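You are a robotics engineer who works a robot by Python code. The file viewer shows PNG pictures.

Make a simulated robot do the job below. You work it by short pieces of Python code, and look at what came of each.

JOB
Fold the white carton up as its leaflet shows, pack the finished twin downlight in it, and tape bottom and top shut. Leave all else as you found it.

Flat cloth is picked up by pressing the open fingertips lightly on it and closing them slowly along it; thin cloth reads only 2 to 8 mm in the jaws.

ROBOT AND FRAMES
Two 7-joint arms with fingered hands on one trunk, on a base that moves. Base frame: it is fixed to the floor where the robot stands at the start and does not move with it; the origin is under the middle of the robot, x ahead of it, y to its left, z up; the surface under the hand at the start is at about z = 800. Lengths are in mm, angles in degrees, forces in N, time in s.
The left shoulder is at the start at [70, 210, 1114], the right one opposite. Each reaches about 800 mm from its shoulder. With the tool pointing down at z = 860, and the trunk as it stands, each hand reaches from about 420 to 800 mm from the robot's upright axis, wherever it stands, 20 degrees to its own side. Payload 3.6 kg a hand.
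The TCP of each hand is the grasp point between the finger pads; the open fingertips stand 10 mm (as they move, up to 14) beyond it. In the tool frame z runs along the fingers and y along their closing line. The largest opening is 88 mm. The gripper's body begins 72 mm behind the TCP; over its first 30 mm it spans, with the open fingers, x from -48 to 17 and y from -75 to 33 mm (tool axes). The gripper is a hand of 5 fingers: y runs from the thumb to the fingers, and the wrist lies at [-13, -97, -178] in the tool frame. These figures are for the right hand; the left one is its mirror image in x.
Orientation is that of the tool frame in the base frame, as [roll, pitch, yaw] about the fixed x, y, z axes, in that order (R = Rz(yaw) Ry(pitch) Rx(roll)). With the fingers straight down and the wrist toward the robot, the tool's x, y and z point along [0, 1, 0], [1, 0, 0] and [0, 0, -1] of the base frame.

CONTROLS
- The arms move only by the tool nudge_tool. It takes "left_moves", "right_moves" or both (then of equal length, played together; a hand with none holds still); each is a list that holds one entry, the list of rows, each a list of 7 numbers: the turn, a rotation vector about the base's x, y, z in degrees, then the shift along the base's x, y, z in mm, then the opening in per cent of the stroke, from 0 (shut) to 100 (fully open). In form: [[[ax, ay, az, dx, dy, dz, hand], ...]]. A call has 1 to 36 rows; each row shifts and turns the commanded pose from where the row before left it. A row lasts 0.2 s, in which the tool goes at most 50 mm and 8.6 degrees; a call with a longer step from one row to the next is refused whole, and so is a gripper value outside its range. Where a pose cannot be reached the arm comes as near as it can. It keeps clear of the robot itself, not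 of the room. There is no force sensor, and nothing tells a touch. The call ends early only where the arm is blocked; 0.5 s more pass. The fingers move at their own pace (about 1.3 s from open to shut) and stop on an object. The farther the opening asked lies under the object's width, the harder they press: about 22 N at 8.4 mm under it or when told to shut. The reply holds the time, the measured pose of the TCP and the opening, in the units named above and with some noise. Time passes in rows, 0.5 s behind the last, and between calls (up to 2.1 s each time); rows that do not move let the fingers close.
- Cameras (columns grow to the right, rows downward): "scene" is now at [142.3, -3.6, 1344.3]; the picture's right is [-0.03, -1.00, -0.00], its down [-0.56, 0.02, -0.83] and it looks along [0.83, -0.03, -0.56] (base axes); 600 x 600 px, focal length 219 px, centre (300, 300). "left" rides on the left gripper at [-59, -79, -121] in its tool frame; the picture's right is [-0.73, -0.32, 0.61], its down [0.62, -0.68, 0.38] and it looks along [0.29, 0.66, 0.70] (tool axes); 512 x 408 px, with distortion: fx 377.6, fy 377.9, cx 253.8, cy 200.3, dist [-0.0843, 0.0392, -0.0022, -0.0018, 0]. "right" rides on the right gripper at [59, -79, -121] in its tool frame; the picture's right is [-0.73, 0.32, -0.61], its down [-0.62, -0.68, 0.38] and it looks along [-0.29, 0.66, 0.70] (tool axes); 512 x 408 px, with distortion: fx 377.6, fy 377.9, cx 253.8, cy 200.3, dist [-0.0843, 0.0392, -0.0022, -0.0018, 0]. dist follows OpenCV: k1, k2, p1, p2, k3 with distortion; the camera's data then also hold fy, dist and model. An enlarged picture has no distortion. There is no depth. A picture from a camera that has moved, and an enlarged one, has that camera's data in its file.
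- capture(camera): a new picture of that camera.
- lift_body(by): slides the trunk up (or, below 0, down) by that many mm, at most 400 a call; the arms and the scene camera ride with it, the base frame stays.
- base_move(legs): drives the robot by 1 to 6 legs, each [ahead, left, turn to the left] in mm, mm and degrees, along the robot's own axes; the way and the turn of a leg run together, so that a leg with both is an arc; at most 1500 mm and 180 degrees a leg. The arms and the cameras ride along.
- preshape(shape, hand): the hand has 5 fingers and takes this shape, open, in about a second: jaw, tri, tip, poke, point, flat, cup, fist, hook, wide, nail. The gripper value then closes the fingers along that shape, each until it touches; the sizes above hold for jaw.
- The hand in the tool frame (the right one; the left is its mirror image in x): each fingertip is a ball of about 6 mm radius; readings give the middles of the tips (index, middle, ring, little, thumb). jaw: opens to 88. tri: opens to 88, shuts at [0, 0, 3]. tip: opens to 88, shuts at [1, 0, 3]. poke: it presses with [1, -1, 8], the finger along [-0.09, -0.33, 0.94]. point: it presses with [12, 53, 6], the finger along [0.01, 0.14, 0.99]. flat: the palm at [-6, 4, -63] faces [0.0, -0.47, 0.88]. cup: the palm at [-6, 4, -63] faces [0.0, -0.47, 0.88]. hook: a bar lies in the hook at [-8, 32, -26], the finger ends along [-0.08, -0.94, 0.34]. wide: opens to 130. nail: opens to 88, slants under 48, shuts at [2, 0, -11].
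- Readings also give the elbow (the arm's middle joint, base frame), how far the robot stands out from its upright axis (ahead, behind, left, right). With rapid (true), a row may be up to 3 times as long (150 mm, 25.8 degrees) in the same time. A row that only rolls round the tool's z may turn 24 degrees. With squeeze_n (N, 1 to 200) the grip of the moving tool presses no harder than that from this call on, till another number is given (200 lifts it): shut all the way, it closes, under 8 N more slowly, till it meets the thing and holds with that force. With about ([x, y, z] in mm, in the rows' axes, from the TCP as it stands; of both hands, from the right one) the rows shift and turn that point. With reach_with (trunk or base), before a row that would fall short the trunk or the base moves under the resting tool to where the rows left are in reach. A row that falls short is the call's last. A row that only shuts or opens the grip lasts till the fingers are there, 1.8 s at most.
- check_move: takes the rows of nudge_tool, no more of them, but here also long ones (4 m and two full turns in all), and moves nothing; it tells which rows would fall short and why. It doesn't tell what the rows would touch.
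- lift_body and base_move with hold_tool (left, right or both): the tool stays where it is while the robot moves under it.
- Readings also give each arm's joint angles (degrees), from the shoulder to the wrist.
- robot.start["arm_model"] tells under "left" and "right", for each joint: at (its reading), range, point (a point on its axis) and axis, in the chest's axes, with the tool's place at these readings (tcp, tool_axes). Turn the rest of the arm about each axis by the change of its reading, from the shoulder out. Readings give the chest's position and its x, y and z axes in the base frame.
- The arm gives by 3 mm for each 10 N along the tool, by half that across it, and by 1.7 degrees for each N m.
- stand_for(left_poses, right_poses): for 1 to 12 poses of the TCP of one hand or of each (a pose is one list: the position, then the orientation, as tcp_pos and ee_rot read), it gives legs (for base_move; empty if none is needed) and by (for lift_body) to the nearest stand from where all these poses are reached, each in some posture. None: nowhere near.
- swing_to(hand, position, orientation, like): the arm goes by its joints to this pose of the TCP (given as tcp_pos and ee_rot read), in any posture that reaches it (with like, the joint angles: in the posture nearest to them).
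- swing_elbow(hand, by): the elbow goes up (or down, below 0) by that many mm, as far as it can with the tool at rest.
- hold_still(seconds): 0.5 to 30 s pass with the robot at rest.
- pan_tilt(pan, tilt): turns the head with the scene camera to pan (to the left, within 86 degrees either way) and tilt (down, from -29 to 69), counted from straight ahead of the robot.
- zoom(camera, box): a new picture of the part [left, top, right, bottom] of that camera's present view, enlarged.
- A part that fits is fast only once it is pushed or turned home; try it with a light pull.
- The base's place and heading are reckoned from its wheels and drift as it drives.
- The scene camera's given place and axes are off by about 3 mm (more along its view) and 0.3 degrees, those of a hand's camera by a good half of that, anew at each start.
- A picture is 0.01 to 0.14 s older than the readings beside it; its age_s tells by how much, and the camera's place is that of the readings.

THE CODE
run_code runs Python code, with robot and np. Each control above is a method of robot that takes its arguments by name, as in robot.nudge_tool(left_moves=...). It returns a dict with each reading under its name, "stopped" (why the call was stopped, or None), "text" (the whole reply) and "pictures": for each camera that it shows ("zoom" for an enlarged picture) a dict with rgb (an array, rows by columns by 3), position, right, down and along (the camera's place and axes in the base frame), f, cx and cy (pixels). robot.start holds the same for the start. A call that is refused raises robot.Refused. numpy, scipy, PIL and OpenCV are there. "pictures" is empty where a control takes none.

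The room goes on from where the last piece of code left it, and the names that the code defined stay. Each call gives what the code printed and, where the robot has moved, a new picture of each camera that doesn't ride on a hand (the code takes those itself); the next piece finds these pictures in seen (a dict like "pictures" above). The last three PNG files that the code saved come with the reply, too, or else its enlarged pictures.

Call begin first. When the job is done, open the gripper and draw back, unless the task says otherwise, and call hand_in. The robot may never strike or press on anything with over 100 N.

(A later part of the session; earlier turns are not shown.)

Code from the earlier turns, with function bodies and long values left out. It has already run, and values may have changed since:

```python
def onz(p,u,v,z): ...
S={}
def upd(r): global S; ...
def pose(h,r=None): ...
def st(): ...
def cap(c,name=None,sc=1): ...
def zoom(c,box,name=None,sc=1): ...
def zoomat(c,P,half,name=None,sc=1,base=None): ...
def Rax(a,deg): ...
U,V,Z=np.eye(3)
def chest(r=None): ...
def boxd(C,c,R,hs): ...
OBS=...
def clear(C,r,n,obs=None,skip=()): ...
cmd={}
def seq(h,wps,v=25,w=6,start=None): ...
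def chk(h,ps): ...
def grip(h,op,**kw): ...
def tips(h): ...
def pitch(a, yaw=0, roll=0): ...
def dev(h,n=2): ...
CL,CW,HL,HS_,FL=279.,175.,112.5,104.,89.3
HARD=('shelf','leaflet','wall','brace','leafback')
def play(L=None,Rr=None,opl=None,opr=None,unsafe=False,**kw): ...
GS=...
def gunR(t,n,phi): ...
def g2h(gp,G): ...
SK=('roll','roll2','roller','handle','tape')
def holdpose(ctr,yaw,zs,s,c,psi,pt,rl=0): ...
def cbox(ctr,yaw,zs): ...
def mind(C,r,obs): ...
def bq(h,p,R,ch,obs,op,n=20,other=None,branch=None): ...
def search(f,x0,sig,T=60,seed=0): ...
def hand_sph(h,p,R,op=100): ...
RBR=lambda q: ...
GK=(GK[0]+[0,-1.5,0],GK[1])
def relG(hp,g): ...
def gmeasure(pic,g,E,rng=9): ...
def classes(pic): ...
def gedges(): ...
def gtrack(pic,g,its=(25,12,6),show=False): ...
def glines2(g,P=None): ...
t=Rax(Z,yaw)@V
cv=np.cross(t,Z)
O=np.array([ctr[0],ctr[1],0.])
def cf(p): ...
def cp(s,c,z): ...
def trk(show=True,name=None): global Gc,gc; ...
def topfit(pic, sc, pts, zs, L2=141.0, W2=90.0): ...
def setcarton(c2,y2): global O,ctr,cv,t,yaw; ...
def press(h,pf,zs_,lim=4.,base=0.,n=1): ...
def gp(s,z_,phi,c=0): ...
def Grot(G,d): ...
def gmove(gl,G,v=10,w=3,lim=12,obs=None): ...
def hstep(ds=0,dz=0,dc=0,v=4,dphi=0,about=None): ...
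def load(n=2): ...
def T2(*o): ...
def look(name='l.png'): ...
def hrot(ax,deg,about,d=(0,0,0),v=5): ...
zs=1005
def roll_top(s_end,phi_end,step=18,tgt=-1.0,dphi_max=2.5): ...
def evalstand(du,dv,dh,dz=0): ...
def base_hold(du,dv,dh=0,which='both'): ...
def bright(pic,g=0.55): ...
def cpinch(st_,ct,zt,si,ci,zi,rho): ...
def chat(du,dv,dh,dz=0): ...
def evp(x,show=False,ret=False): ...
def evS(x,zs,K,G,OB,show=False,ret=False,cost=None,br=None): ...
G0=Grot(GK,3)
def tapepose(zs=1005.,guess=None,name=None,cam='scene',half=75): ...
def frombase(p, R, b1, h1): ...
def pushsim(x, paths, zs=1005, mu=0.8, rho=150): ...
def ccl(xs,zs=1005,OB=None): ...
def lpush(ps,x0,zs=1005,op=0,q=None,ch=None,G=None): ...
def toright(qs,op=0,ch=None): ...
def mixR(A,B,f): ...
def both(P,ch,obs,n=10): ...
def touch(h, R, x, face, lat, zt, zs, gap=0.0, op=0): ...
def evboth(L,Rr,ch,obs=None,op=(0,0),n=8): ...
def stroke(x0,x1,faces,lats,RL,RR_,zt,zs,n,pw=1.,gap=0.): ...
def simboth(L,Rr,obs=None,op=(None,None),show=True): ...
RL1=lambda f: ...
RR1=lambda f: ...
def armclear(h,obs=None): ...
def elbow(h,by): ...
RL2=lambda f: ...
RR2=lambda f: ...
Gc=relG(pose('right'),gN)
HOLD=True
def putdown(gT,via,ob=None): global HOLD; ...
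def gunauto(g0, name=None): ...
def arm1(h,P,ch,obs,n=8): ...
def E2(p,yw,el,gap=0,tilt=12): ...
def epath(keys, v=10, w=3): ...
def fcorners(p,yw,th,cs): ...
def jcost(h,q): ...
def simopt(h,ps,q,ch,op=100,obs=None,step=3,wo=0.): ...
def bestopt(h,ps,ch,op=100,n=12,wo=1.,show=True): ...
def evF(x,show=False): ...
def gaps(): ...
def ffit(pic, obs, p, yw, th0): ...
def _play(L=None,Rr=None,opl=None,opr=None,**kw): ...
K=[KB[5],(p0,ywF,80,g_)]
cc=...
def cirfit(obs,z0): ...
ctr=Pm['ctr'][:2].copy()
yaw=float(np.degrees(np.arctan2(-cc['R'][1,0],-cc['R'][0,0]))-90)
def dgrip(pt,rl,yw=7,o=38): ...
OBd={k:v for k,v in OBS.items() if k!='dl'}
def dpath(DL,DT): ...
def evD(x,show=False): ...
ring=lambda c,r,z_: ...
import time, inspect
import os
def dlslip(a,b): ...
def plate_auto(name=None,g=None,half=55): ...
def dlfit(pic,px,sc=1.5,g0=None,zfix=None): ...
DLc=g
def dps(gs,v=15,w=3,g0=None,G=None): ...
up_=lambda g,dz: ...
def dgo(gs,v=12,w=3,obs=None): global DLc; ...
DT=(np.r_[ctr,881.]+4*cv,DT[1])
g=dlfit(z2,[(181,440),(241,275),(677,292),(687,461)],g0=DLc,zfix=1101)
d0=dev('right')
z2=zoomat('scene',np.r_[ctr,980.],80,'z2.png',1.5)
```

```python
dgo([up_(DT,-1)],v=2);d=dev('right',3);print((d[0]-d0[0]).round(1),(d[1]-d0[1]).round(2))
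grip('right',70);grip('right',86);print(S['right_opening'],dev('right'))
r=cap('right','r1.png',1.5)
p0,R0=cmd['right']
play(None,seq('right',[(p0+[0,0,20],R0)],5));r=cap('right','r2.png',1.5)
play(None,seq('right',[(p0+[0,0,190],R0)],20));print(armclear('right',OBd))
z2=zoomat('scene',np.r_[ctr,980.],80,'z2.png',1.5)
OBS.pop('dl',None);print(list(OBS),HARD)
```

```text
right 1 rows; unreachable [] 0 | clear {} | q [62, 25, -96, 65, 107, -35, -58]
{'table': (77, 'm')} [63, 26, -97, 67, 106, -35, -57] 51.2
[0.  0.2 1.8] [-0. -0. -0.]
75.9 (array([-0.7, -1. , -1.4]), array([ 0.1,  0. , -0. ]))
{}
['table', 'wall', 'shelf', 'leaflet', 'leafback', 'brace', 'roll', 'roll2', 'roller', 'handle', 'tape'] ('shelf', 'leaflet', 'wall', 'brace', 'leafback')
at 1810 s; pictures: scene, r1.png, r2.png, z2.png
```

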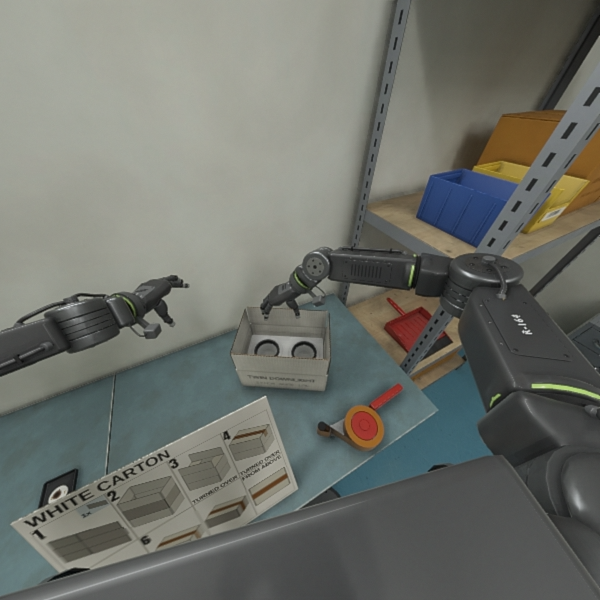

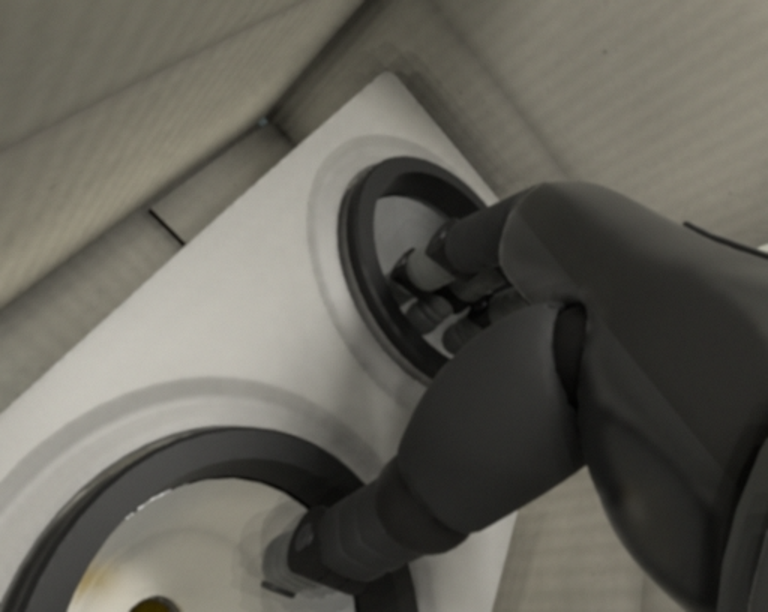

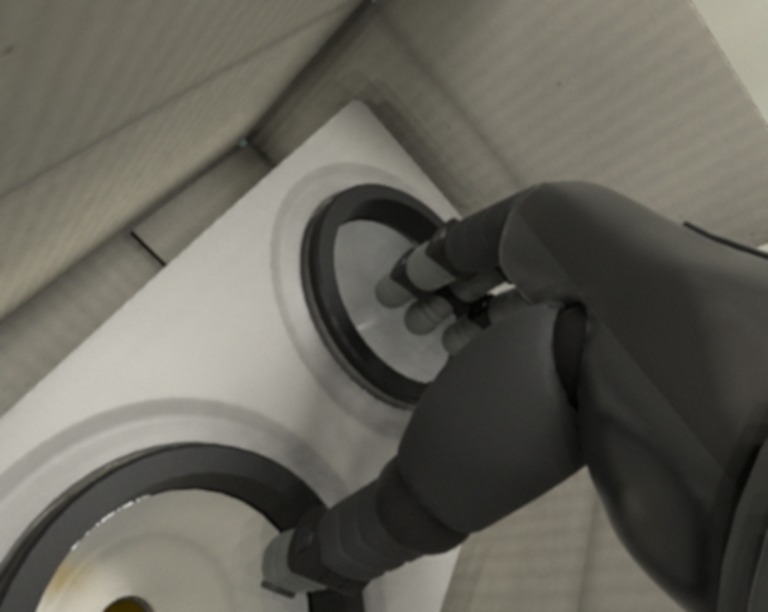

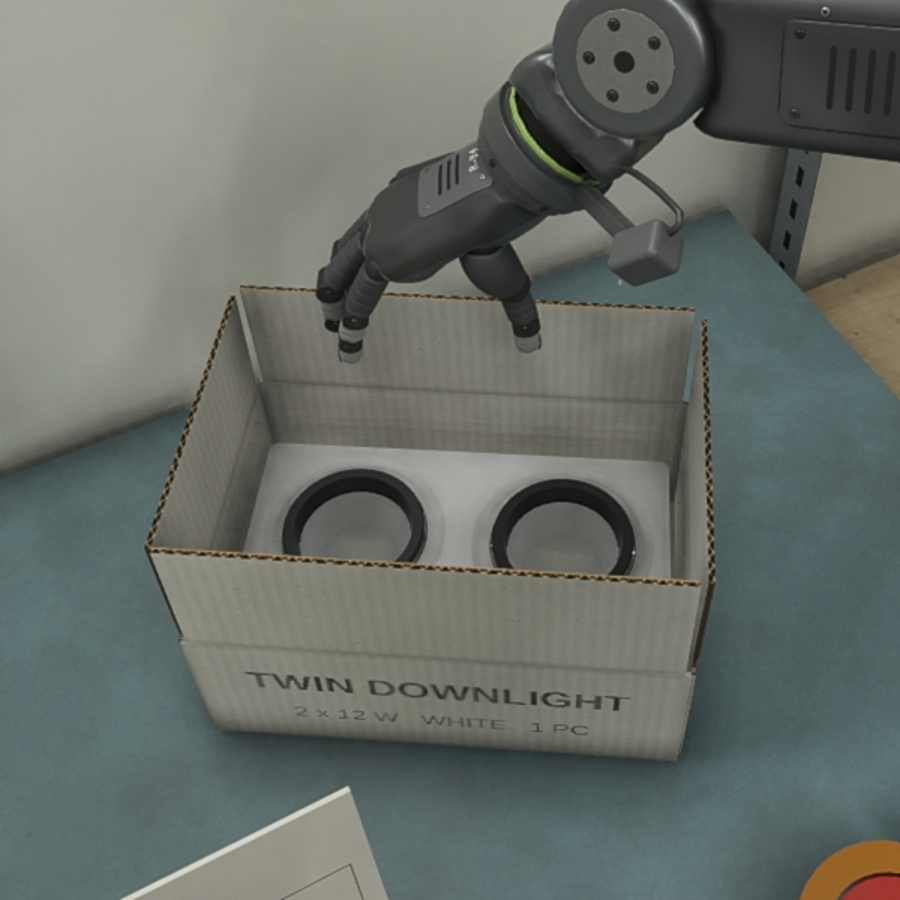

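```python
zl=zoom('scene',[0,380,320,600],'zl.png',2)
import re
src=''.join(open(f).read()+'\n' for f in sorted([f for f in os.listdir('.') if f.endswith('.py')],key=lambda f:int(re.sub(r'\D','',f) or 0)))
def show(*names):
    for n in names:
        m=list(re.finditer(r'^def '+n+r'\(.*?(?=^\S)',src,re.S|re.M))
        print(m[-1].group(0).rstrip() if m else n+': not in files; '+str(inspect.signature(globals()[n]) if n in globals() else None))
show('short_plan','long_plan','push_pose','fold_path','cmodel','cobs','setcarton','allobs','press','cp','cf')
print(cc)
```

```text
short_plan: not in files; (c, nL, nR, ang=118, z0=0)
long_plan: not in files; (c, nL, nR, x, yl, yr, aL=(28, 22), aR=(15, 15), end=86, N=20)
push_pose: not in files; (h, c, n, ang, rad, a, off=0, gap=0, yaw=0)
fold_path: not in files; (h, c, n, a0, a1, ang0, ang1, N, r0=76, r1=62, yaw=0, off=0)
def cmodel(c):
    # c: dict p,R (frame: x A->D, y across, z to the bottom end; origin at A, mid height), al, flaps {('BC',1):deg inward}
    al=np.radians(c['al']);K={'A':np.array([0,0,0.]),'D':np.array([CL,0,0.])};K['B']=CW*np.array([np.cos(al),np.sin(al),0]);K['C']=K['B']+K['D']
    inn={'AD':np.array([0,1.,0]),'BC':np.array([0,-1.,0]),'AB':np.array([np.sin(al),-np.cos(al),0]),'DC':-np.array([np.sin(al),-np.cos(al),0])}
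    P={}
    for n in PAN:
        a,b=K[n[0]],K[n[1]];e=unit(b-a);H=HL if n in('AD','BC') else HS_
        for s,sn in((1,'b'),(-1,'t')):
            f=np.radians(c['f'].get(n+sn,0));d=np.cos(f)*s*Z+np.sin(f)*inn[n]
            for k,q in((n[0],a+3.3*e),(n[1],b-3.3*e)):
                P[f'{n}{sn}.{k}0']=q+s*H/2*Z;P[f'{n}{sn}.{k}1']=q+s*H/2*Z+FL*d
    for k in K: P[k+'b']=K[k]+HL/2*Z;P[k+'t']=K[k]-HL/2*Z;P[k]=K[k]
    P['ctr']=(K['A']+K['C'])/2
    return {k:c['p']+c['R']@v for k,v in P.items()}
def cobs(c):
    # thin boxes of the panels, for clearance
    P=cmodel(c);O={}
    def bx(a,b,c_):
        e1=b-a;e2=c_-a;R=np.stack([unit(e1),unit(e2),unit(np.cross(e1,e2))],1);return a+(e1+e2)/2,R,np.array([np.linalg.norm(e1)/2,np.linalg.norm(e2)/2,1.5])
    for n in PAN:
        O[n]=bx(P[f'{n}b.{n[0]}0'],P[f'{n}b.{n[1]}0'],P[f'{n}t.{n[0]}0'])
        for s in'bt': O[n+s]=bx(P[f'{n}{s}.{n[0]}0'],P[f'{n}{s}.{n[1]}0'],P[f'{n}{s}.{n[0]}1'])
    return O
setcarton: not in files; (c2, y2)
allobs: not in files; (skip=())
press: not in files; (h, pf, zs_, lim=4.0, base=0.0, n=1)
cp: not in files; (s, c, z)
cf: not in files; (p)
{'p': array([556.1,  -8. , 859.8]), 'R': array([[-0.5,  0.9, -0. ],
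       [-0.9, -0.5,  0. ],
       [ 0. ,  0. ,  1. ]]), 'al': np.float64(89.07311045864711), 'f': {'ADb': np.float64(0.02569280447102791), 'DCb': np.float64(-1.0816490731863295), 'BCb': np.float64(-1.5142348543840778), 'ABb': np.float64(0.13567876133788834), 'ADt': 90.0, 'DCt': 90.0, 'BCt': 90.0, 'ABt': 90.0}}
at 1812 s; pictures: zl.png
```

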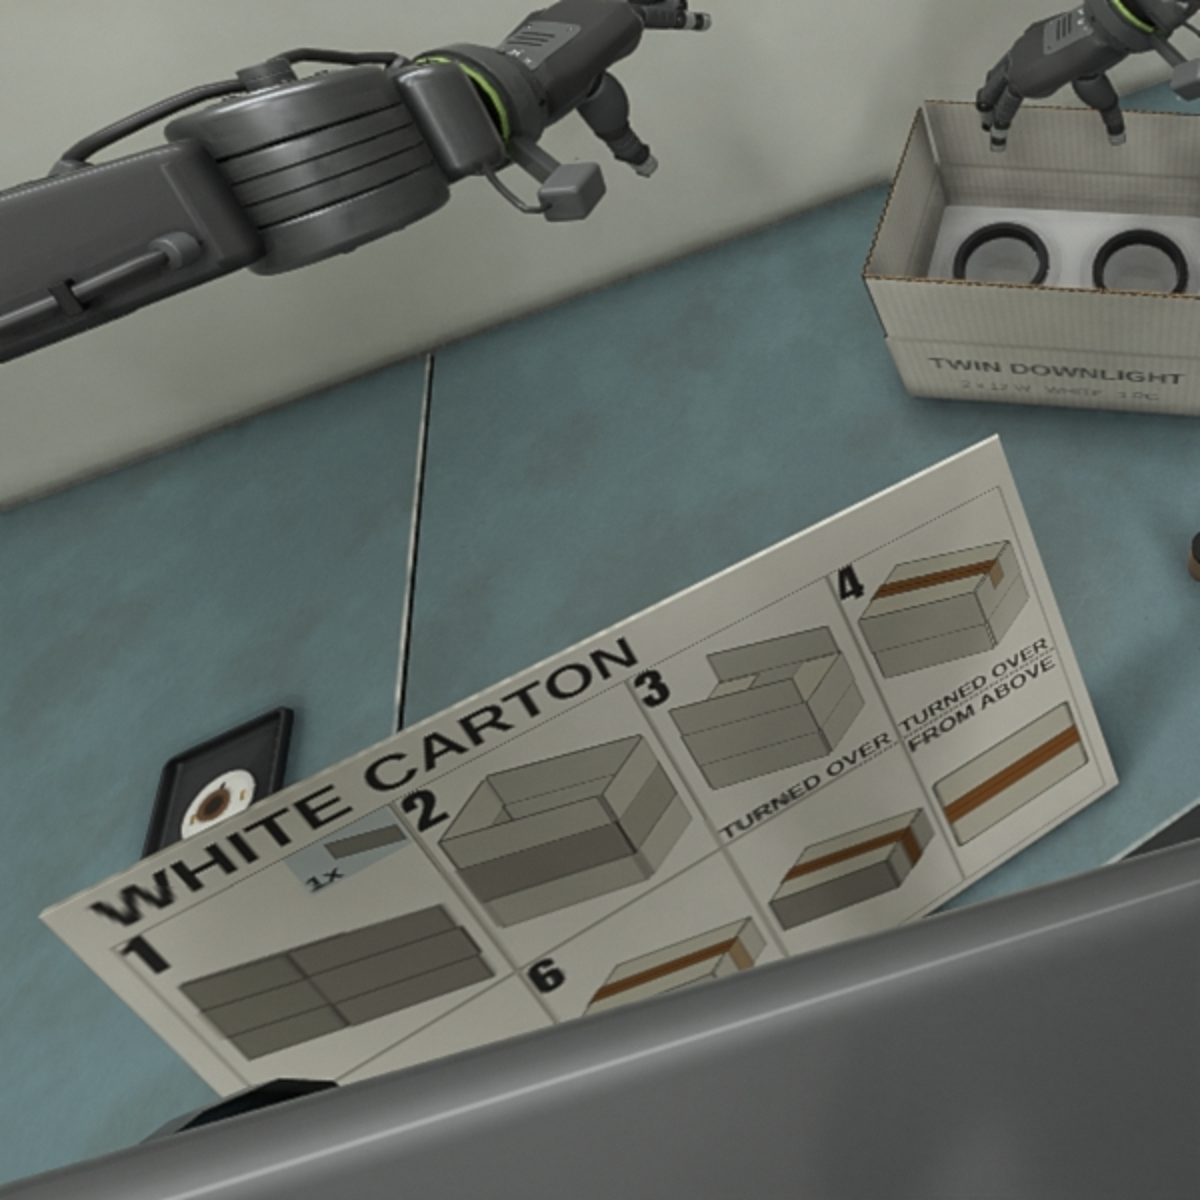

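```python
print('GK',GK[0].round(1),GK[1].round(2).tolist());print('G0',G0[0].round(1),G0[1].round(2).tolist());print('Gc',Gc[0].round(1),Gc[1].round(2).tolist())
print(SK,HOLD,zs,K if 'K' in globals() else None, CL,CW,HL,HS_,FL)
OBn={k:v for k,v in OBS.items() if k not in SK}
K1=[(-168,-48,146),(-154,-8,146),(-134,22,72),(-60,14,72)]
t0=time.time()
print(evS([510,-160,-24,-70,-130,-19,1305,-25,12,-18,-55,-3],917,K1,G0,OBn,show=True),time.time()-t0)
print(evS([559.5,-173.8,-30.7,-30,-140,-22,1305,-25,12,-18,-55,-3],917,K1,G0,OBn,show=True),time.time()-t0)
```

```text
GK [180.   34.5  -3. ] [[-0.68, 0.0, -0.73], [0.0, -1.0, 0.0], [-0.73, 0.0, 0.68]]
G0 [180.1  34.4  -3. ] [[-0.68, -0.05, -0.73], [0.04, -1.0, 0.04], [-0.73, 0.0, 0.68]]
Gc [176.7  28.5  -0.6] [[-0.67, -0.05, -0.74], [0.13, -0.99, -0.05], [-0.73, -0.13, 0.67]]
('roll', 'roll2', 'roller', 'handle', 'tape') False 1005 [(array([ 520.1, -165.2,  945. ]), -30.1, 76, -3.2), (array([ 504.5, -142.3,  945. ]), -30.1, 80, -3.2), (array([ 505. , -142.6,  932.7]), -30.1, 80, -3.2), (array([ 520.8, -151.8,  929.1]), -30.1, 80, -3.2), (array([ 536.1, -160.6,  923. ]), -30.1, 80, -3.2), (array([ 550.5, -169. ,  914.5]), -30.1, 80, -3.2), (array([ 558.6, -173.6,  903.8]), -30.1, 80, -3.2), (array([ 568.2, -179.2,  892.7]), -30.1, 80, -3.2)] 279.0 175.0 112.5 104.0 89.3
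0 (80.01253922948615, 'table') [18.0, 45.0, -48.0, 77.0, 5.0, 43.0, 15.0]
1 (112.5, 'j6') [17.0, 48.0, -45.0, 87.0, 4.0, 36.0, 18.0]
2 (62.5, 'j6') [101.0, 14.0, -106.0, 100.0, 59.0, -56.0, -7.0]
3 (52.5, 'j6') [94.0, 1.0, -101.0, 86.0, 58.0, -60.0, -10.0]
L (-1.4586084393919592, 'leaflet') [4.0, 21.0, -22.0, 112.0, 5.0, -61.0, 26.0]
[(-14, 'lh-leaflet'), (-1, 'L-leaflet'), (31, 'gun0-shelf'), (43, 'gun1-shelf'), (48, 'hand0-shelf'), (50, 'hc'), (52, 'R3-j6'), (54, 'hand1-shelf'), (62, 'R2-j6'), (65, 'hc')]
(np.float64(-14.423415252122279), (-13.684069329179252, 'lh-leaflet')) 0.18515801429748535
0 (80.04027929757387, 'table') [40.0, 52.0, -90.0, 86.0, 54.0, 46.0, -23.0]
1 (117.5, 'j6') [-1.0, 28.0, -15.0, 95.0, -45.0, 34.0, 48.0]
2 (55.0, 'j3') [118.0, -1.0, -125.0, 96.0, 69.0, -42.0, 10.0]
3 (40.0, 'j6') [92.0, -5.0, -98.0, 78.0, 56.0, -65.0, -9.0]
L (-1.2394002185515944, 'leaflet') [88.0, 44.0, -134.0, 113.0, 2.0, -52.0, 119.0]
[(-16, 'lh-leaflet'), (-1, 'L-leaflet'), (32, 'gun0-table'), (40, 'R3-j6'), (50, 'hc'), (51, 'gun1-shelf'), (55, 'R2-j3'), (57, 'hand0-shelf'), (61, 'hand1-shelf'), (65, 'hc')]
(np.float64(-16.472844175023482), (-15.976659403874905, 'lh-leaflet')) 0.3159031867980957
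at 1812 s; pictures: none, as the robot has not moved
```

```python
KT=[(-168,-48,146),(-154,-8,146),(-134,22,72),(-60,14,72),(50,14,70),(150,14,67),(164,-54,67)]
def evT(x,zs=917,G=G0,OB=OBn,show=False,cost=None,K=KT,nA=4):
    cu,cv_,yaw,bu,bv,hd,zc,psi,pt,hs,rl,psi2,pt2,hs2,hc2,rl2=x
    ch=(np.array([bu,bv,zc]),Rax(Z,hd));out=[]
    cb=cbox((cu,cv_),yaw,zs);cor=cb[0]+np.array([[a,b,z_] for a in(-90,0,90) for b in(-142,-70,0,70,142) for z_ in(-cb[2][2]+5,cb[2][2])])@cb[1].T
    d=mind(cor,0,{k:v for k,v in OB.items() if k!='table'});out.append((d[0]+15,'carton-'+d[1]))
    out.append((cor[:,1].min()+538+10,'edge'));out.append((1402-zc+40,'trunk'))
    out.append((110-abs(hs)+40,'hs'));out.append((75-abs(hc2)+40,'hc'));out.append((abs(hc2)-45+40,'hc'));out.append((110-abs(hs2)+40,'hs2'))
    out.append((40-np.hypot(pt2-15,rl2*.7)+30,'tilt2'));out.append((3*(10-abs(pt-2))+40,'pt'));out.append((2*(30-abs(rl))+40,'rl'));out.append((2*(42-abs(psi))+40,'psi'))
    bc=np.array([[222,227],[222,-227],[-222,227],[-222,-227]])@Rax(Z,hd)[:2,:2].T+[bu,bv]
    out.append((110-bu+40 if bc[:,1].min()>-480 else 200-bc[:,0].max()+20,'base'))
    o2=dict(OB);o2['carton']=cb;CC=[];rr=[];tt=Rax(Z,yaw)@V;o=np.array([cu,cv_,zs])
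    hA=holdpose((cu,cv_),yaw,zs-4,hs,-3,psi,pt,rl);hB=holdpose((cu,cv_),yaw,zs,hs2,hc2,psi2,pt2,rl2)
    for nm,hp,op in(('A',hA,75),('B',hB,0)):
        C,r,n=hand_sph('left',*hp,op);d=mind(C,r,OB);out.append((d[0]+5,'lh'+nm+'-'+d[1]))
    for i,(s,z_,f) in enumerate(K):
        g=(o+s*tt+z_*Z,gunR(tt,Z,f));Cg=g[0]+GS[:,:3]@g[1].T;d=mind(Cg,GS[:,3],OB);out.append((d[0]+15,f'gun{i}-'+d[1]))
        hp=g2h(g,G);C,r,n=hand_sph('right',*hp,20);d=mind(C,r,o2);out.append((d[0]+5,f'hand{i}-'+d[1]))
        if min(out)[0]<-30 and not show: return min(out)[0]-130,min(out)
        b=bq('right',*hp,ch,o2,20,n=12,branch=RBR);out.append((b[0],f'R{i}-'+b[1]))
        if show: print(i,b[:2],b[2] is not None and b[2].round().tolist())
        if b[2] is None: return -120+5*i,out[-1]
        CC+=[np.vstack([b[3],Cg])];rr+=[np.r_[b[4],GS[:,3]]]
    for nm,hp,op,I in(('A',hA,75,range(nA)),('B',hB,0,range(nA-1,len(K)))):
        b=bq('left',*hp,ch,o2,op,n=12,other=(np.vstack([CC[i] for i in I]),np.concatenate([rr[i] for i in I])),branch=lambda q:q[1]<82);out.append((b[0],'L'+nm+'-'+b[1]))
        if show: print(nm,b[:2],b[2] is not None and b[2].round().tolist())
    v=np.array([o[0] for o in out]);m=v.min()
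    if show: print([(round(a),b) for a,b in sorted(out)[:10]])
    return m-6*np.log(np.exp(-(v-m)/6).sum())-(cost(x) if cost else 0),min(out)
x0=[559.5,-173.8,-30.7,-10,-140,-22,1330,-38,2,25,-15,-20,12,-18,-60,-3]
sig=[0,0,0,25,25,5,20,8,4,15,6,12,6,20,6,6]
xa,fa,n=search(evT,x0,sig,T=50);print(xa.round(0).tolist(),fa,n);evT(xa,show=True)
```

```text
[560.0, -174.0, -31.0, -10.0, -98.0, -22.0, 1330.0, -44.0, 2.0, 25.0, -12.0, -20.0, 11.0, -38.0, -64.0, 9.0] (-95, (-99, 'R5-none')) 400
0 (80.00539523267912, 'table') [12.0, 46.0, -46.0, 77.0, 10.0, 45.0, 7.0]
1 (110.0, 'j6') [10.0, 48.0, -43.0, 88.0, 10.0, 37.0, 9.0]
2 (25.0, 'j7') [119.0, 4.0, -131.0, 103.0, -120.0, 38.0, -162.0]
3 (10.0, 'j3') [126.0, -19.0, -143.0, 88.0, -103.0, 23.0, -158.0]
4 (2.5, 'j2') [83.0, -22.0, -92.0, 50.0, -128.0, 63.0, 159.0]
5 (-99, 'none') False
at 1812 s; pictures: none, as the robot has not moved
```

```python
def evP(x,K,kind,zs=917,G=G0,OB=OBn,show=False,cost=None,br=RBR):
    cu,cv_,yaw,bu,bv,hd,zc,psi,pt,hs,hc,rl=x
    ch=(np.array([bu,bv,zc]),Rax(Z,hd));out=[]
    cb=cbox((cu,cv_),yaw,zs);cor=cb[0]+np.array([[a,b,z_] for a in(-90,0,90) for b in(-142,-70,0,70,142) for z_ in(-cb[2][2]+5,cb[2][2])])@cb[1].T
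    d=mind(cor,0,{k:v for k,v in OB.items() if k!='table'});out.append((d[0]+15,'carton-'+d[1]))
    out.append((cor[:,1].min()+538+10,'edge'));out.append((1402-zc+40,'trunk'));out.append((110-abs(hs)+40,'hs'))
    if kind=='A': hc=-3;out.append((3*(10-abs(pt-2))+40,'pt'));out.append((2*(30-abs(rl))+40,'rl'));out.append((2*(42-abs(psi))+40,'psi'));op=75;dz=-4
    else: out.append((75-abs(hc)+40,'hc'));out.append((abs(hc)-45+40,'hc'));out.append((40-np.hypot(pt-15,rl*.7)+30,'tilt2'));op=0;dz=0
    bc=np.array([[222,227],[222,-227],[-222,227],[-222,-227]])@Rax(Z,hd)[:2,:2].T+[bu,bv]
    out.append((110-bu+40 if bc[:,1].min()>-480 else 200-bc[:,0].max()+20,'base'));out.append((300-bc[:,0].max(),'base2'))
    o2=dict(OB);o2['carton']=cb;CC=[];rr=[];tt=Rax(Z,yaw)@V;o=np.array([cu,cv_,zs])
    hA=holdpose((cu,cv_),yaw,zs+dz,hs,hc,psi,pt,rl)
    C,r,n=hand_sph('left',*hA,op);d=mind(C,r,OB);out.append((d[0]+5,'lh-'+d[1]))
    for i,(s,z_,f) in enumerate(K):
        g=(o+s*tt+z_*Z,gunR(tt,Z,f));Cg=g[0]+GS[:,:3]@g[1].T;d=mind(Cg,GS[:,3],OB);out.append((d[0]+15,f'gun{i}-'+d[1]))
        hp=g2h(g,G);C,r,n=hand_sph('right',*hp,20);d=mind(C,r,o2);out.append((d[0]+5,f'hand{i}-'+d[1]))
        b=bq('right',*hp,ch,o2,20,n=12,branch=lambda q:br(q) and abs(q[6])<120);out.append((b[0],f'R{i}-'+b[1]))
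        if show: print(i,b[:2],b[2] is not None and b[2].round().tolist())
        if b[2] is None:
            W=hp[0]+hp[1]@[-13,-97,-178];dd=np.linalg.norm(W-(ch[0]+ch[1]@[67,-210,0]))
            return -200+15*i-0.05*abs(dd-420),out[-1]
        CC+=[np.vstack([b[3],Cg])];rr+=[np.r_[b[4],GS[:,3]]]
    b=bq('left',*hA,ch,o2,op,n=12,other=(np.vstack(CC),np.concatenate(rr)),branch=lambda q:q[1]<82);out.append((b[0],'L-'+b[1]))
    if show: print('L',b[:2],b[2] is not None and b[2].round().tolist())
    v=np.array([o[0] for o in out]);m=v.min()
    if show: print([(round(a),b) for a,b in sorted(out)[:10]])
    return m-6*np.log(np.exp(-(v-m)/6).sum())-(cost(x) if cost else 0),min(out)
sig=[0,0,0,25,25,5,20,8,4,15,6,6]
xa,fa,n=search(lambda x:evP(x,KT[:4],'A'),[559.5,-173.8,-30.7,-10,-140,-22,1330,-38,2,25,-3,-15],sig,T=30);print(xa.round(0).tolist(),fa,n);evP(xa,KT[:4],'A',show=True)
xb,fb,n=search(lambda x:evP(x,KT[3:],'B'),[559.5,-173.8,-30.7,30,0,-15,1350,-20,12,-18,-60,-3],sig,T=30);print(xb.round(0).tolist(),fb,n);evP(xb,KT[3:],'B',show=True)
```

```text
[560.0, -174.0, -31.0, -0.0, -138.0, -21.0, 1369.0, -31.0, -2.0, 7.0, 6.0, -19.0] (np.float64(-170.0002509170085), (-99, 'R2-none')) 394
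0 (80.00074810966703, 'table') [9.0, 41.0, -49.0, 75.0, 13.0, 46.0, -1.0]
1 (107.5, 'j6') [7.0, 45.0, -45.0, 86.0, 14.0, 38.0, -1.0]
2 (-99, 'none') False
[560.0, -174.0, -31.0, -48.0, -12.0, -3.0, 1349.0, -36.0, 3.0, -25.0, -84.0, 2.0] (np.float64(-200.00009510889006), (-99, 'R0-none')) 1340
0 (-99, 'none') False
at 1812 s; pictures: none, as the robot has not moved
```

```python
BR2=lambda q:q[1]<100 and q[0]>-40 and abs(q[6])<110
sig=[0,0,0,25,25,5,20,8,4,15,6,6]
xa,fa,n=search(lambda x:evP(x,KT[:4],'A',br=BR2),[559.5,-173.8,-30.7,-10,-140,-22,1330,-38,2,25,-3,-15],sig,T=40);print(xa.round(0).tolist(),fa,n);evP(xa,KT[:4],'A',show=True,br=BR2)
xb,fb,n=search(lambda x:evP(x,KT[3:],'B',br=BR2),[559.5,-173.8,-30.7,30,0,-15,1350,-20,12,-18,-60,-3],sig,T=40);print(xb.round(0).tolist(),fb,n);evP(xb,KT[3:],'B',show=True,br=BR2)
```

```text
[560.0, -174.0, -31.0, -69.0, -81.0, -13.0, 1350.0, -8.0, 2.0, 38.0, 4.0, -12.0] (np.float64(36.658092897185554), (37.36905356764987, 'gun0-table')) 274
0 (75.0, 'j6') [4.0, 33.0, -16.0, 64.0, -18.0, 51.0, 24.0]
1 (95.0, 'j6') [12.0, 50.0, -44.0, 76.0, 20.0, 43.0, 4.0]
2 (75.0, 'j6') [99.0, 23.0, -115.0, 97.0, 54.0, -51.0, -1.0]
3 (67.5, 'j6') [93.0, 11.0, -108.0, 81.0, 56.0, -54.0, -6.0]
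L (67.5, 'j3') [74.0, 17.0, -120.0, 48.0, 128.0, -15.0, -13.0]
[(37, 'gun0-table'), (56, 'gun1-shelf'), (57, 'hand0-shelf'), (61, 'hand1-shelf'), (68, 'L-j3'), (68, 'R3-j6'), (69, 'pt'), (75, 'R0-j6'), (75, 'R2-j6'), (75, 'rl')]
[560.0, -174.0, -31.0, 16.0, 3.0, -4.0, 1339.0, -0.0, 8.0, 41.0, -73.0, -42.0] (np.float64(27.522736206549794), (30.936681198336203, 'L-other')) 240
0 (47.5, 'j3') [111.0, 41.0, -128.0, 118.0, 47.0, -53.0, 13.0]
1 (52.5, 'j6') [100.0, 22.0, -114.0, 97.0, 54.0, -60.0, 6.0]
2 (42.5, 'j2') [105.0, -6.0, -129.0, 67.0, 80.0, -49.0, -2.0]
3 (47.5, 'j2') [82.0, -4.0, -105.0, 56.0, 53.0, -59.0, -10.0]
L (30.936681198336203, 'other') [69.0, 18.0, -119.0, 73.0, 72.0, 8.0, 55.0]
[(31, 'L-other'), (40, 'tilt2'), (42, 'hc'), (42, 'R2-j2'), (48, 'R0-j3'), (48, 'R3-j2'), (48, 'base2'), (52, 'lh-leaflet'), (52, 'R1-j6'), (66, 'gun3-table')]
at 1812 s; pictures: none, as the robot has not moved
```

```python
ZS=917.
def flapbox(k,th):
    # k: 's+','s-','c+','c-' ; th inward from upright
    sg=1 if k[1]=='+' else -1;a=np.radians(th)
    out,e,half,zh,w=(sg*t,cv,139.5,911.7,84.2) if k[0]=='s' else (sg*cv,t,87.5,915.5,136.2)
    d=-np.sin(a)*out+np.cos(a)*Z;n=np.cos(a)*out+np.sin(a)*Z;H=O+half*out+zh*Z
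    return (H+d*FL/2,np.stack([d,e,n],1),np.array([FL/2,w,1.5])),H,d,e,n
def cart(fl):
    o={'f'+k:flapbox(k,th)[0] for k,th in fl.items()}
    Rc=np.stack([cv,t,Z],1)
    for nm,c,hs in(('w1',cp(139.5,0,856),(89,1.5,56)),('w2',cp(-139.5,0,856),(89,1.5,56)),('w3',cp(0,87.5,858),(1.5,141,57)),('w4',cp(0,-87.5,858),(1.5,141,57)),('dl',cp(0,6,845),(64,130,40))): o[nm]=(c,Rc,np.array(hs,float))
    return o
def fpush(h,k,th,rho,lat,R,op=0,gap=0):
    B,H,d,e,n=flapbox(k,th);C0,r,nm=hand_sph(h,np.zeros(3),R,op);base=H+rho*d+lat*e-R@[0,0,3.]
    lo,hi=0,120
    for i in range(16):
        m=(lo+hi)/2
        if (boxd(C0+base+m*n,*B)-r).min()<0: lo=m
        else: hi=m
    D=boxd(C0+base+hi*n,*B)-r
    return (base+(hi+gap)*n,R),nm[int(D.argmin())]
def fpath(h,k,ths,rhos,lat,Rs,op=0):
    out=[fpush(h,k,a,b,lat,R,op) for a,b,R in zip(ths,rhos,Rs)];return [o[0] for o in out],[o[1] for o in out]
def fclear(h,ps,fls,skip,op=0):
    m=(999,)
    for i,(p,fl) in enumerate(zip(ps,fls)):
        C,r,n=hand_sph(h,*p,op)
        for k,v in clear(C,r,n,cart(fl),skip).items(): m=min(m,(v[0],k,v[1],i))
    return m
N=22;ths=np.linspace(0,103,N);rhos=np.linspace(72,62,N);f_=np.linspace(0,1,N)
fls=[{'s+':a,'s-':a,'c+':0,'c-':0} for a in ths]
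ch=chest();st()
for h,k,opts in(('right','s-',[(70,5),(90,5),(50,15)]),('left','s+',[(-40,25),(-55,20),(-70,10)])):
    for yw,lat in opts:
        Rs=[pitch(25-25*f,yaw+yw) for f in f_];ps,who=fpath(h,k,ths,rhos,lat,Rs)
        print(h,yw,lat,who[::4],fclear(h,ps,fls,('f'+k,)));bestopt(h,ps,ch,op=0,show=True)
```

```text
left T [ 641.3   62.  1160.4] y [0.74, -0.52, 0.42] z [0.34, -0.24, -0.91] open 80.7 jaw q [97, 68, -108, 123, 29, -37, 69] elb [ 385.8  423.9 1341.3]
right T [ 561.  -173.1 1071.9] y [0.42, 0.91, 0.01] z [0.04, -0.01, -1.0] open 75.5 jaw q [85, 36, -97, 90, 104, -46, -35] elb [ 280.6 -424.6 1302.3]
base T [56.6 14.7] -15.0 chest z 1329.6 t 1809.5
right 70 5 ['i', 'i', 'i', 'i', 'm', 'm'] (9, 'fc-', 'cam', 21)
   right (84, [], 0, (42, 6), 'shelf', (94, 'fa3', 0)) [19, 57, -38, 100, 104, -32, -56]
   right (32, [], 0, (16, 7), 'shelf', (93, 'fa3', 0)) [20, 57, -40, 100, -75, 30, 124]
right 90 5 ['m', 'm', 'm', 'm', 'm', 'm'] (13, 'dl', 'm', 21)
   right (60, [], 0, (30, 6), 'shelf', (61, 'fa3', 0)) [34, 54, -49, 85, -56, 51, 99]
   right (56, [], 0, (28, 6), 'shelf', (63, 'fa3', 0)) [31, 53, -45, 85, 121, -53, -80]
right 50 15 ['i', 'i', 'i', 'i', 'i', 'm'] (10, 'fc-', 'cam', 21)
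   right (70, [], 0, (35, 4), 'table', (99, 'm', 21)) [53, 67, -88, 109, -9, -12, 79]
   right (70, [], 0, (35, 4), 'table', (100, 'm', 21)) [13, 56, -36, 109, 49, -22, 4]
left -40 25 ['i', 'i', 'i', 'i', 'i', 'm'] (10, 'fc-', 'cam', 21)
   left (23, [], 0, (42, 2), 'leaflet', (23, 'elbow', 0)) [44, 36, -57, 78, 96, -31, -48]
   left (16, [], 0, (8, 7), 'leaflet', (23, 'elbow', 0)) [44, 36, -57, 78, -84, 31, 132]
left -55 20 ['i', 'i', 'i', 'i', 'i', 'm'] (10, 'fc-', 'cam', 21)
   left (43, [], 0, (35, 6), 'leaflet', (43, 'elbow', 0)) [50, 33, -60, 65, 117, -46, -74]
   left (42, [], 0, (35, 6), 'leaflet', (42, 'elbow', 0)) [50, 33, -60, 66, -63, 46, 106]
left -70 10 ['i', 'i', 'i', 'i', 'm', 'm'] (10, 'fc-', 'cam', 21)
   left (50, [], 0, (25, 6), 'wall', (64, 'wrist', 0)) [69, 30, -96, 51, -23, 56, 79]
   left (34, [], 0, (17, 6), 'leaflet', (62, 'ua4', 0)) [55, 27, -62, 51, -55, 64, 90]
at 1812 s; pictures: none, as the robot has not moved
```

```python
N=26;ths=np.linspace(0,104,N);rhos=np.linspace(72,62,N);f_=np.linspace(0,1,N)
RsR=[pitch(25-25*f,yaw+70) for f in f_];RsL=[pitch(25-25*f,yaw-55) for f in f_]
PR,_=fpath('right','s-',ths,rhos,5,RsR);PL,_=fpath('left','s+',ths,rhos,20,RsL)
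aR=fpush('right','s-',0,72,5,RsR[0],gap=14)[0];aL=fpush('left','s+',0,72,20,RsL[0],gap=14)[0]
ob=dict(OBS);ob.update(cart({'s+':0,'s-':0,'c+':0,'c-':0}))
Lp=seq('left',[(aL[0]+[0,0,90],aL[1]),aL],20,5);Rp=seq('right',[(aR[0]+[0,0,80],aR[1]),aR],20,5)
simboth(Lp,Rp,obs=ob,op=(0,0))
n=max(len(Lp),len(Rp));pad=lambda p,n:list(p)+[p[-1]]*(n-len(p))
simboth(pad(Lp,n)+PL,pad(Rp,n)+PR,obs=OBS,op=(0,0))
```

```text
left 16 rows; unreachable [] 0 | clear {'fs+': (14, 'i', 14), 'fc+': (53, 'pip2', 15)} | q [90, 27, -142, 64, 39, 40, 52]
right 13 rows; unreachable [] 0 | clear {'shelf': (64, 'fa0', 2), 'fs-': (14, 'i', 12), 'fc+': (59, 'l', 12)} | q [45, 67, -76, 99, 140, -18, -80]
  jm (1, 3) (24, 5) mutual (191, 'i', 'pip2')
left 42 rows; unreachable [] 0 | clear {} | q [87, 6, -146, 58, 8, 21, 92]
right 42 rows; unreachable [] 0 | clear {'shelf': (62, 'fa0', 29)} | q [92, 28, -145, 88, 127, 1, -30]
  jm (1, 3) (2, 3) mutual (56, 'pip1', 'pip2')
at 1812 s; pictures: none, as the robot has not moved
```

```python
print(chk('left',Lp+PL));print(chk('right',Rp+PR))
grip('right',0);grip('left',0)
play(Lp[:-5],Rp[:-4]);st();print(armclear('left'),armclear('right'))
```

```text
every row is in reach
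left fingertips at the last pose, as now bent (base frame): [[635.0, -58.0, 905.0], [648.0, -55.0, 904.0], [662.0, -52.0, 907.0], [674.0, -45.0, 923.0], [615.0, 40.0, 906.0]]
every row is in reach
right fingertips at the last pose, as now bent (base frame): [[584.0, -112.0, 904.0], [595.0, -122.0, 903.0], [605.0, -131.0, 907.0], [615.0, -139.0, 921.0], [530.0, -183.0, 905.0]]
 off left [ 1.5  2.2 -2.2] [-0.2  0.2  0.2]
left T [ 663.9  -35.9 1074.2] y [0.07, -0.9, 0.43] z [0.03, -0.42, -0.9] open 0.1 jaw q [100, 34, -137, 75, 25, 35, 65] elb [ 471.7  279.2 1359.1]
right T [ 478.6 -320.5 1064.7] y [0.7, 0.57, 0.42] z [0.33, 0.27, -0.91] open 0.1 jaw q [62, 73, -85, 109, 129, -19, -61] elb [  90.8 -511.4 1285.5]
base T [56.6 14.7] -15.0 chest z 1335.5 t 1825.1
{} {'shelf': (74, 'fa3')}
at 1825 s; pictures: scene
```

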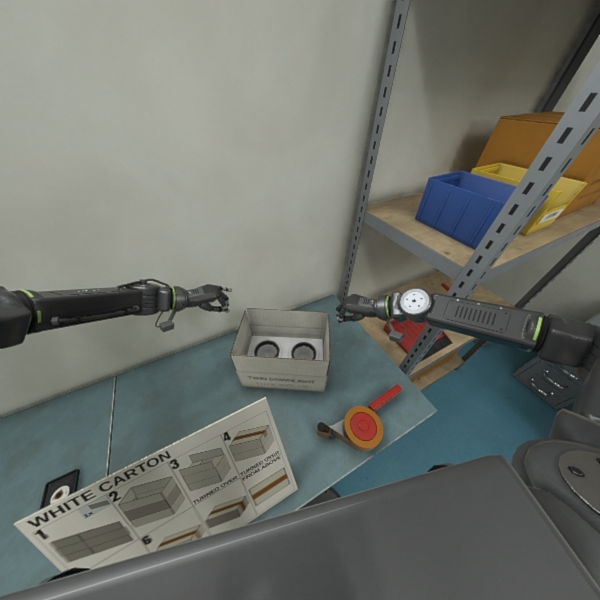

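```python
play(seq('left',[aL],20,5),seq('right',[aR],20,5));print(armclear('left'),armclear('right'))
z1=zoomat('scene',np.r_[ctr,960.],95,'z1.png',1.3)
play(seq('left',[PL[0]],7)+PL[1:12],seq('right',[PR[0]],7)+PR[1:12]);st();print(armclear('left'),armclear('right'))
z2=zoomat('scene',np.r_[ctr,960.],95,'z2.png',1.3)
```

```text
off left [ 0.8  2.1 -2.1] [-0.2  0.2  0.2]
{} {'shelf': (77, 'fa3')}
 off left [1.5 2.1 0. ] [-0.   0.1  0.3]
left T [628.8 -95.9 970.1] y [0.08, -0.97, 0.24] z [0.02, -0.24, -0.97] open 0.1 jaw q [90, 22, -135, 70, 18, 22, 72] elb [ 482.7  212.3 1310.4]
right T [ 514.6 -262.   970.3] y [0.75, 0.61, 0.25] z [0.19, 0.15, -0.97] open 0.1 jaw q [88, 50, -128, 100, 118, 0, -38] elb [ 217.5 -478.3 1306.2]
base T [56.6 14.7] -15.0 chest z 1332.2 t 1833.1
{} {'shelf': (63, 'fa0')}
at 1833 s; pictures: scene, z1.png, z2.png
```

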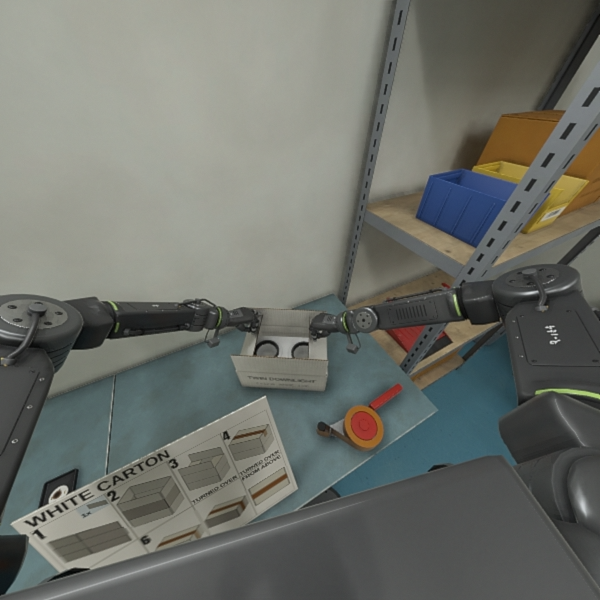

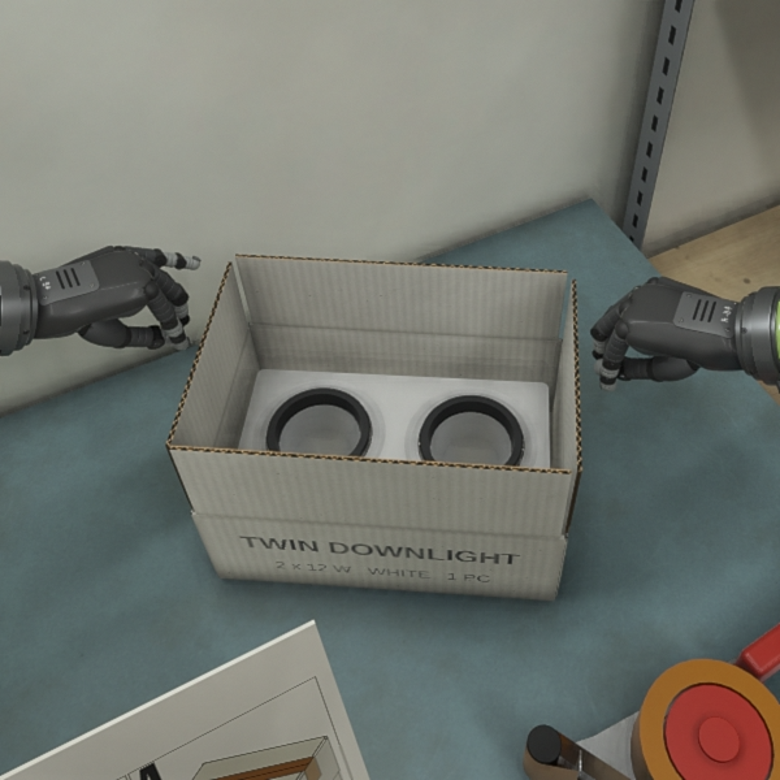

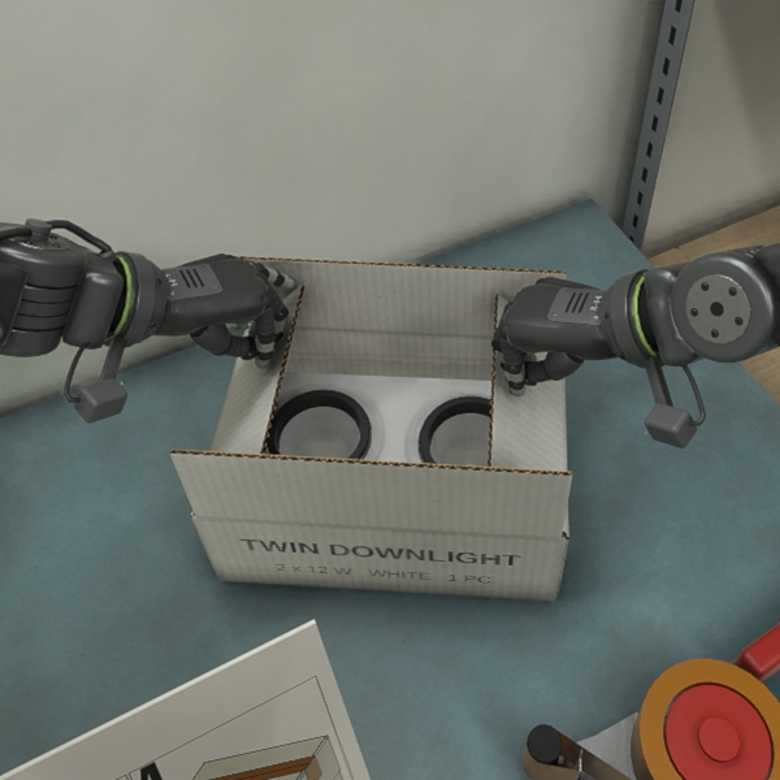

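```python
print(np.round(S['left_fingertips'],1),np.round(S['right_fingertips'],1));print([cf(p).round(0).tolist() for p in tips('left')]);print(S['text'])
z=zoomat('scene',pose('left')[0]+[0,0,30],35,'z1.png',1.3)
```

```text
[[ -5.2  -4.6   0.8]
 [  8.8   1.8   3.7]
 [ 22.4   1.7  -0.2]
 [ 35.3  46.5 -15.2]
 [  2.    1.9   0. ]] [[  5.6  -2.9   2.3]
 [ -9.3  -0.1   4.4]
 [-23.2  -1.6  -0.1]
 [-36.1   1.   -9.7]
 [ -1.    5.4  -1.8]]
[[103.0, 13.0, 968.0], [105.0, 29.0, 967.0], [114.0, 39.0, 971.0], [89.0, 73.0, 996.0], [102.0, 23.0, 971.0]]
clock: 1833.1
left_tcp_pos: [635.9, 13.6, 970.1]
left_ee_rot: [166.0, 0.1, 14.5]
left_opening: 0.1
left_shape: jaw
left_fingertips: [[-5.2, -4.6, 0.8], [8.8, 1.8, 3.7], [22.4, 1.7, -0.2], [35.3, 46.5, -15.2], [2.0, 1.9, 0.0]]
left_joint angles: [89.8, 21.7, -135.3, 70.5, 17.5, 21.9, 72.0]
left_elbow: [439.0, 292.1, 1310.4]
right_tcp_pos: [552.0, -169.6, 970.3]
right_ee_rot: [165.8, 0.2, 139.1]
right_opening: 0.1
right_shape: jaw
right_fingertips: [[5.6, -2.9, 2.3], [-9.3, -0.1, 4.4], [-23.2, -1.6, -0.1], [-36.1, 1.0, -9.7], [-1.0, 5.4, -1.8]]
right_joint angles: [87.9, 49.8, -127.7, 99.6, 118.3, -0.5, -38.3]
right_elbow: [296.5, -433.8, 1306.2]
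left joints allow a turn about the tool's z of: [50.0, -180.0]
right joints allow a turn about the tool's z of: [10.0, 0.0]
trunk travel left (down, up): [-866.0, 74.0]
robot x, y, heading: [53.2, 24.2, -5.1]
stands out: [639.0, 267.0, 382.0, 508.0]
chest position: [54.9, 22.2, 1332.2]
chest axes: [[0.996, -0.0897, -0.0027], [0.0897, 0.996, 0.0003], [0.0026, -0.0006, 1.0]]
head pan, tilt: [-11.9, 45.0]
at 1833 s; pictures: z1.png
```

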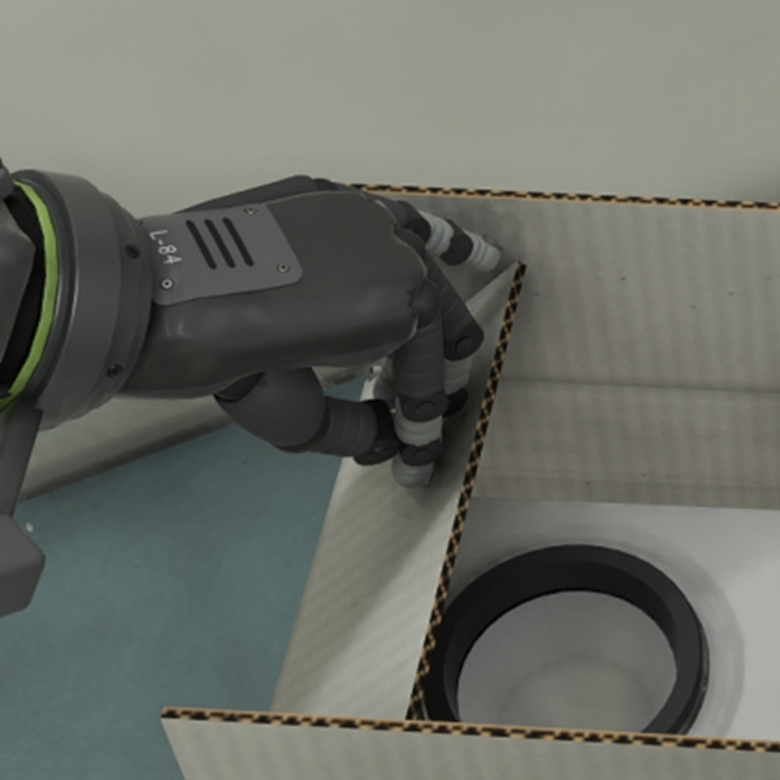

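```python
sh=-4*cv
play([(p+sh*min(1,(i+1)/4),R) for i,(p,R) in enumerate(PL[12:22])],PR[12:22]);print(armclear('left'),armclear('right'),dev('left'),dev('right'))
play([(p+sh,R) for p,R in PL[22:]],PR[22:]);print(armclear('left'),armclear('right'),dev('left'),dev('right'))
print([cf(p).round(0).tolist() for p in tips('left')]);print([cf(p).round(0).tolist() for p in tips('right')])
t0=time.time();upd(robot.hold_still(seconds=30));print(time.time()-t0)
z2=zoomat('scene',np.r_[ctr,960.],95,'z2.png',1.3);cap('left','l.png',1.5);cap('right','r.png',1.5);st()
```

```text
{} {} (array([1. , 1.6, 0.3]), array([-0.2,  0.1,  0.1])) (array([ 1.7, -0.4,  0.9]), array([-0.3, -0.4,  0.2]))
 off right [1.2 0.9 2.1] [-0.2 -0.3  0.3]
{} {} (array([ 0.9,  0.1, -0. ]), array([-0.1, -0.2,  0.2])) (array([1.1, 0.8, 1.8]), array([-0.2, -0. ,  0.3]))
[[78.0, 11.0, 908.0], [81.0, 26.0, 905.0], [89.0, 36.0, 908.0], [60.0, 72.0, 924.0], [76.0, 20.0, 909.0]]
[[-80.0, 0.0, 909.0], [-80.0, 15.0, 907.0], [-81.0, 28.0, 910.0], [-84.0, 41.0, 919.0], [-68.0, 11.0, 913.0]]
75.4674174785614
left T [ 613.3 -115.5  908.1] y [0.08, -1.0, 0.0] z [0.0, -0.0, -1.0] open 0.1 jaw q [86, 9, -142, 61, -2, 20, 98] elb [ 478.6  144.3 1289.2]
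right T [ 525.8 -243.2  909.2] y [0.77, 0.64, -0.0] z [0.0, -0.0, -1.0] open 0.1 jaw q [93, 27, -146, 88, 128, 1, -30] elb [ 303.9 -402.5 1323.2]
base T [56.6 14.7] -15.0 chest z 1331.9 t 1871.0
at 1871 s; pictures: scene, z2.png, l.png, r.png
```

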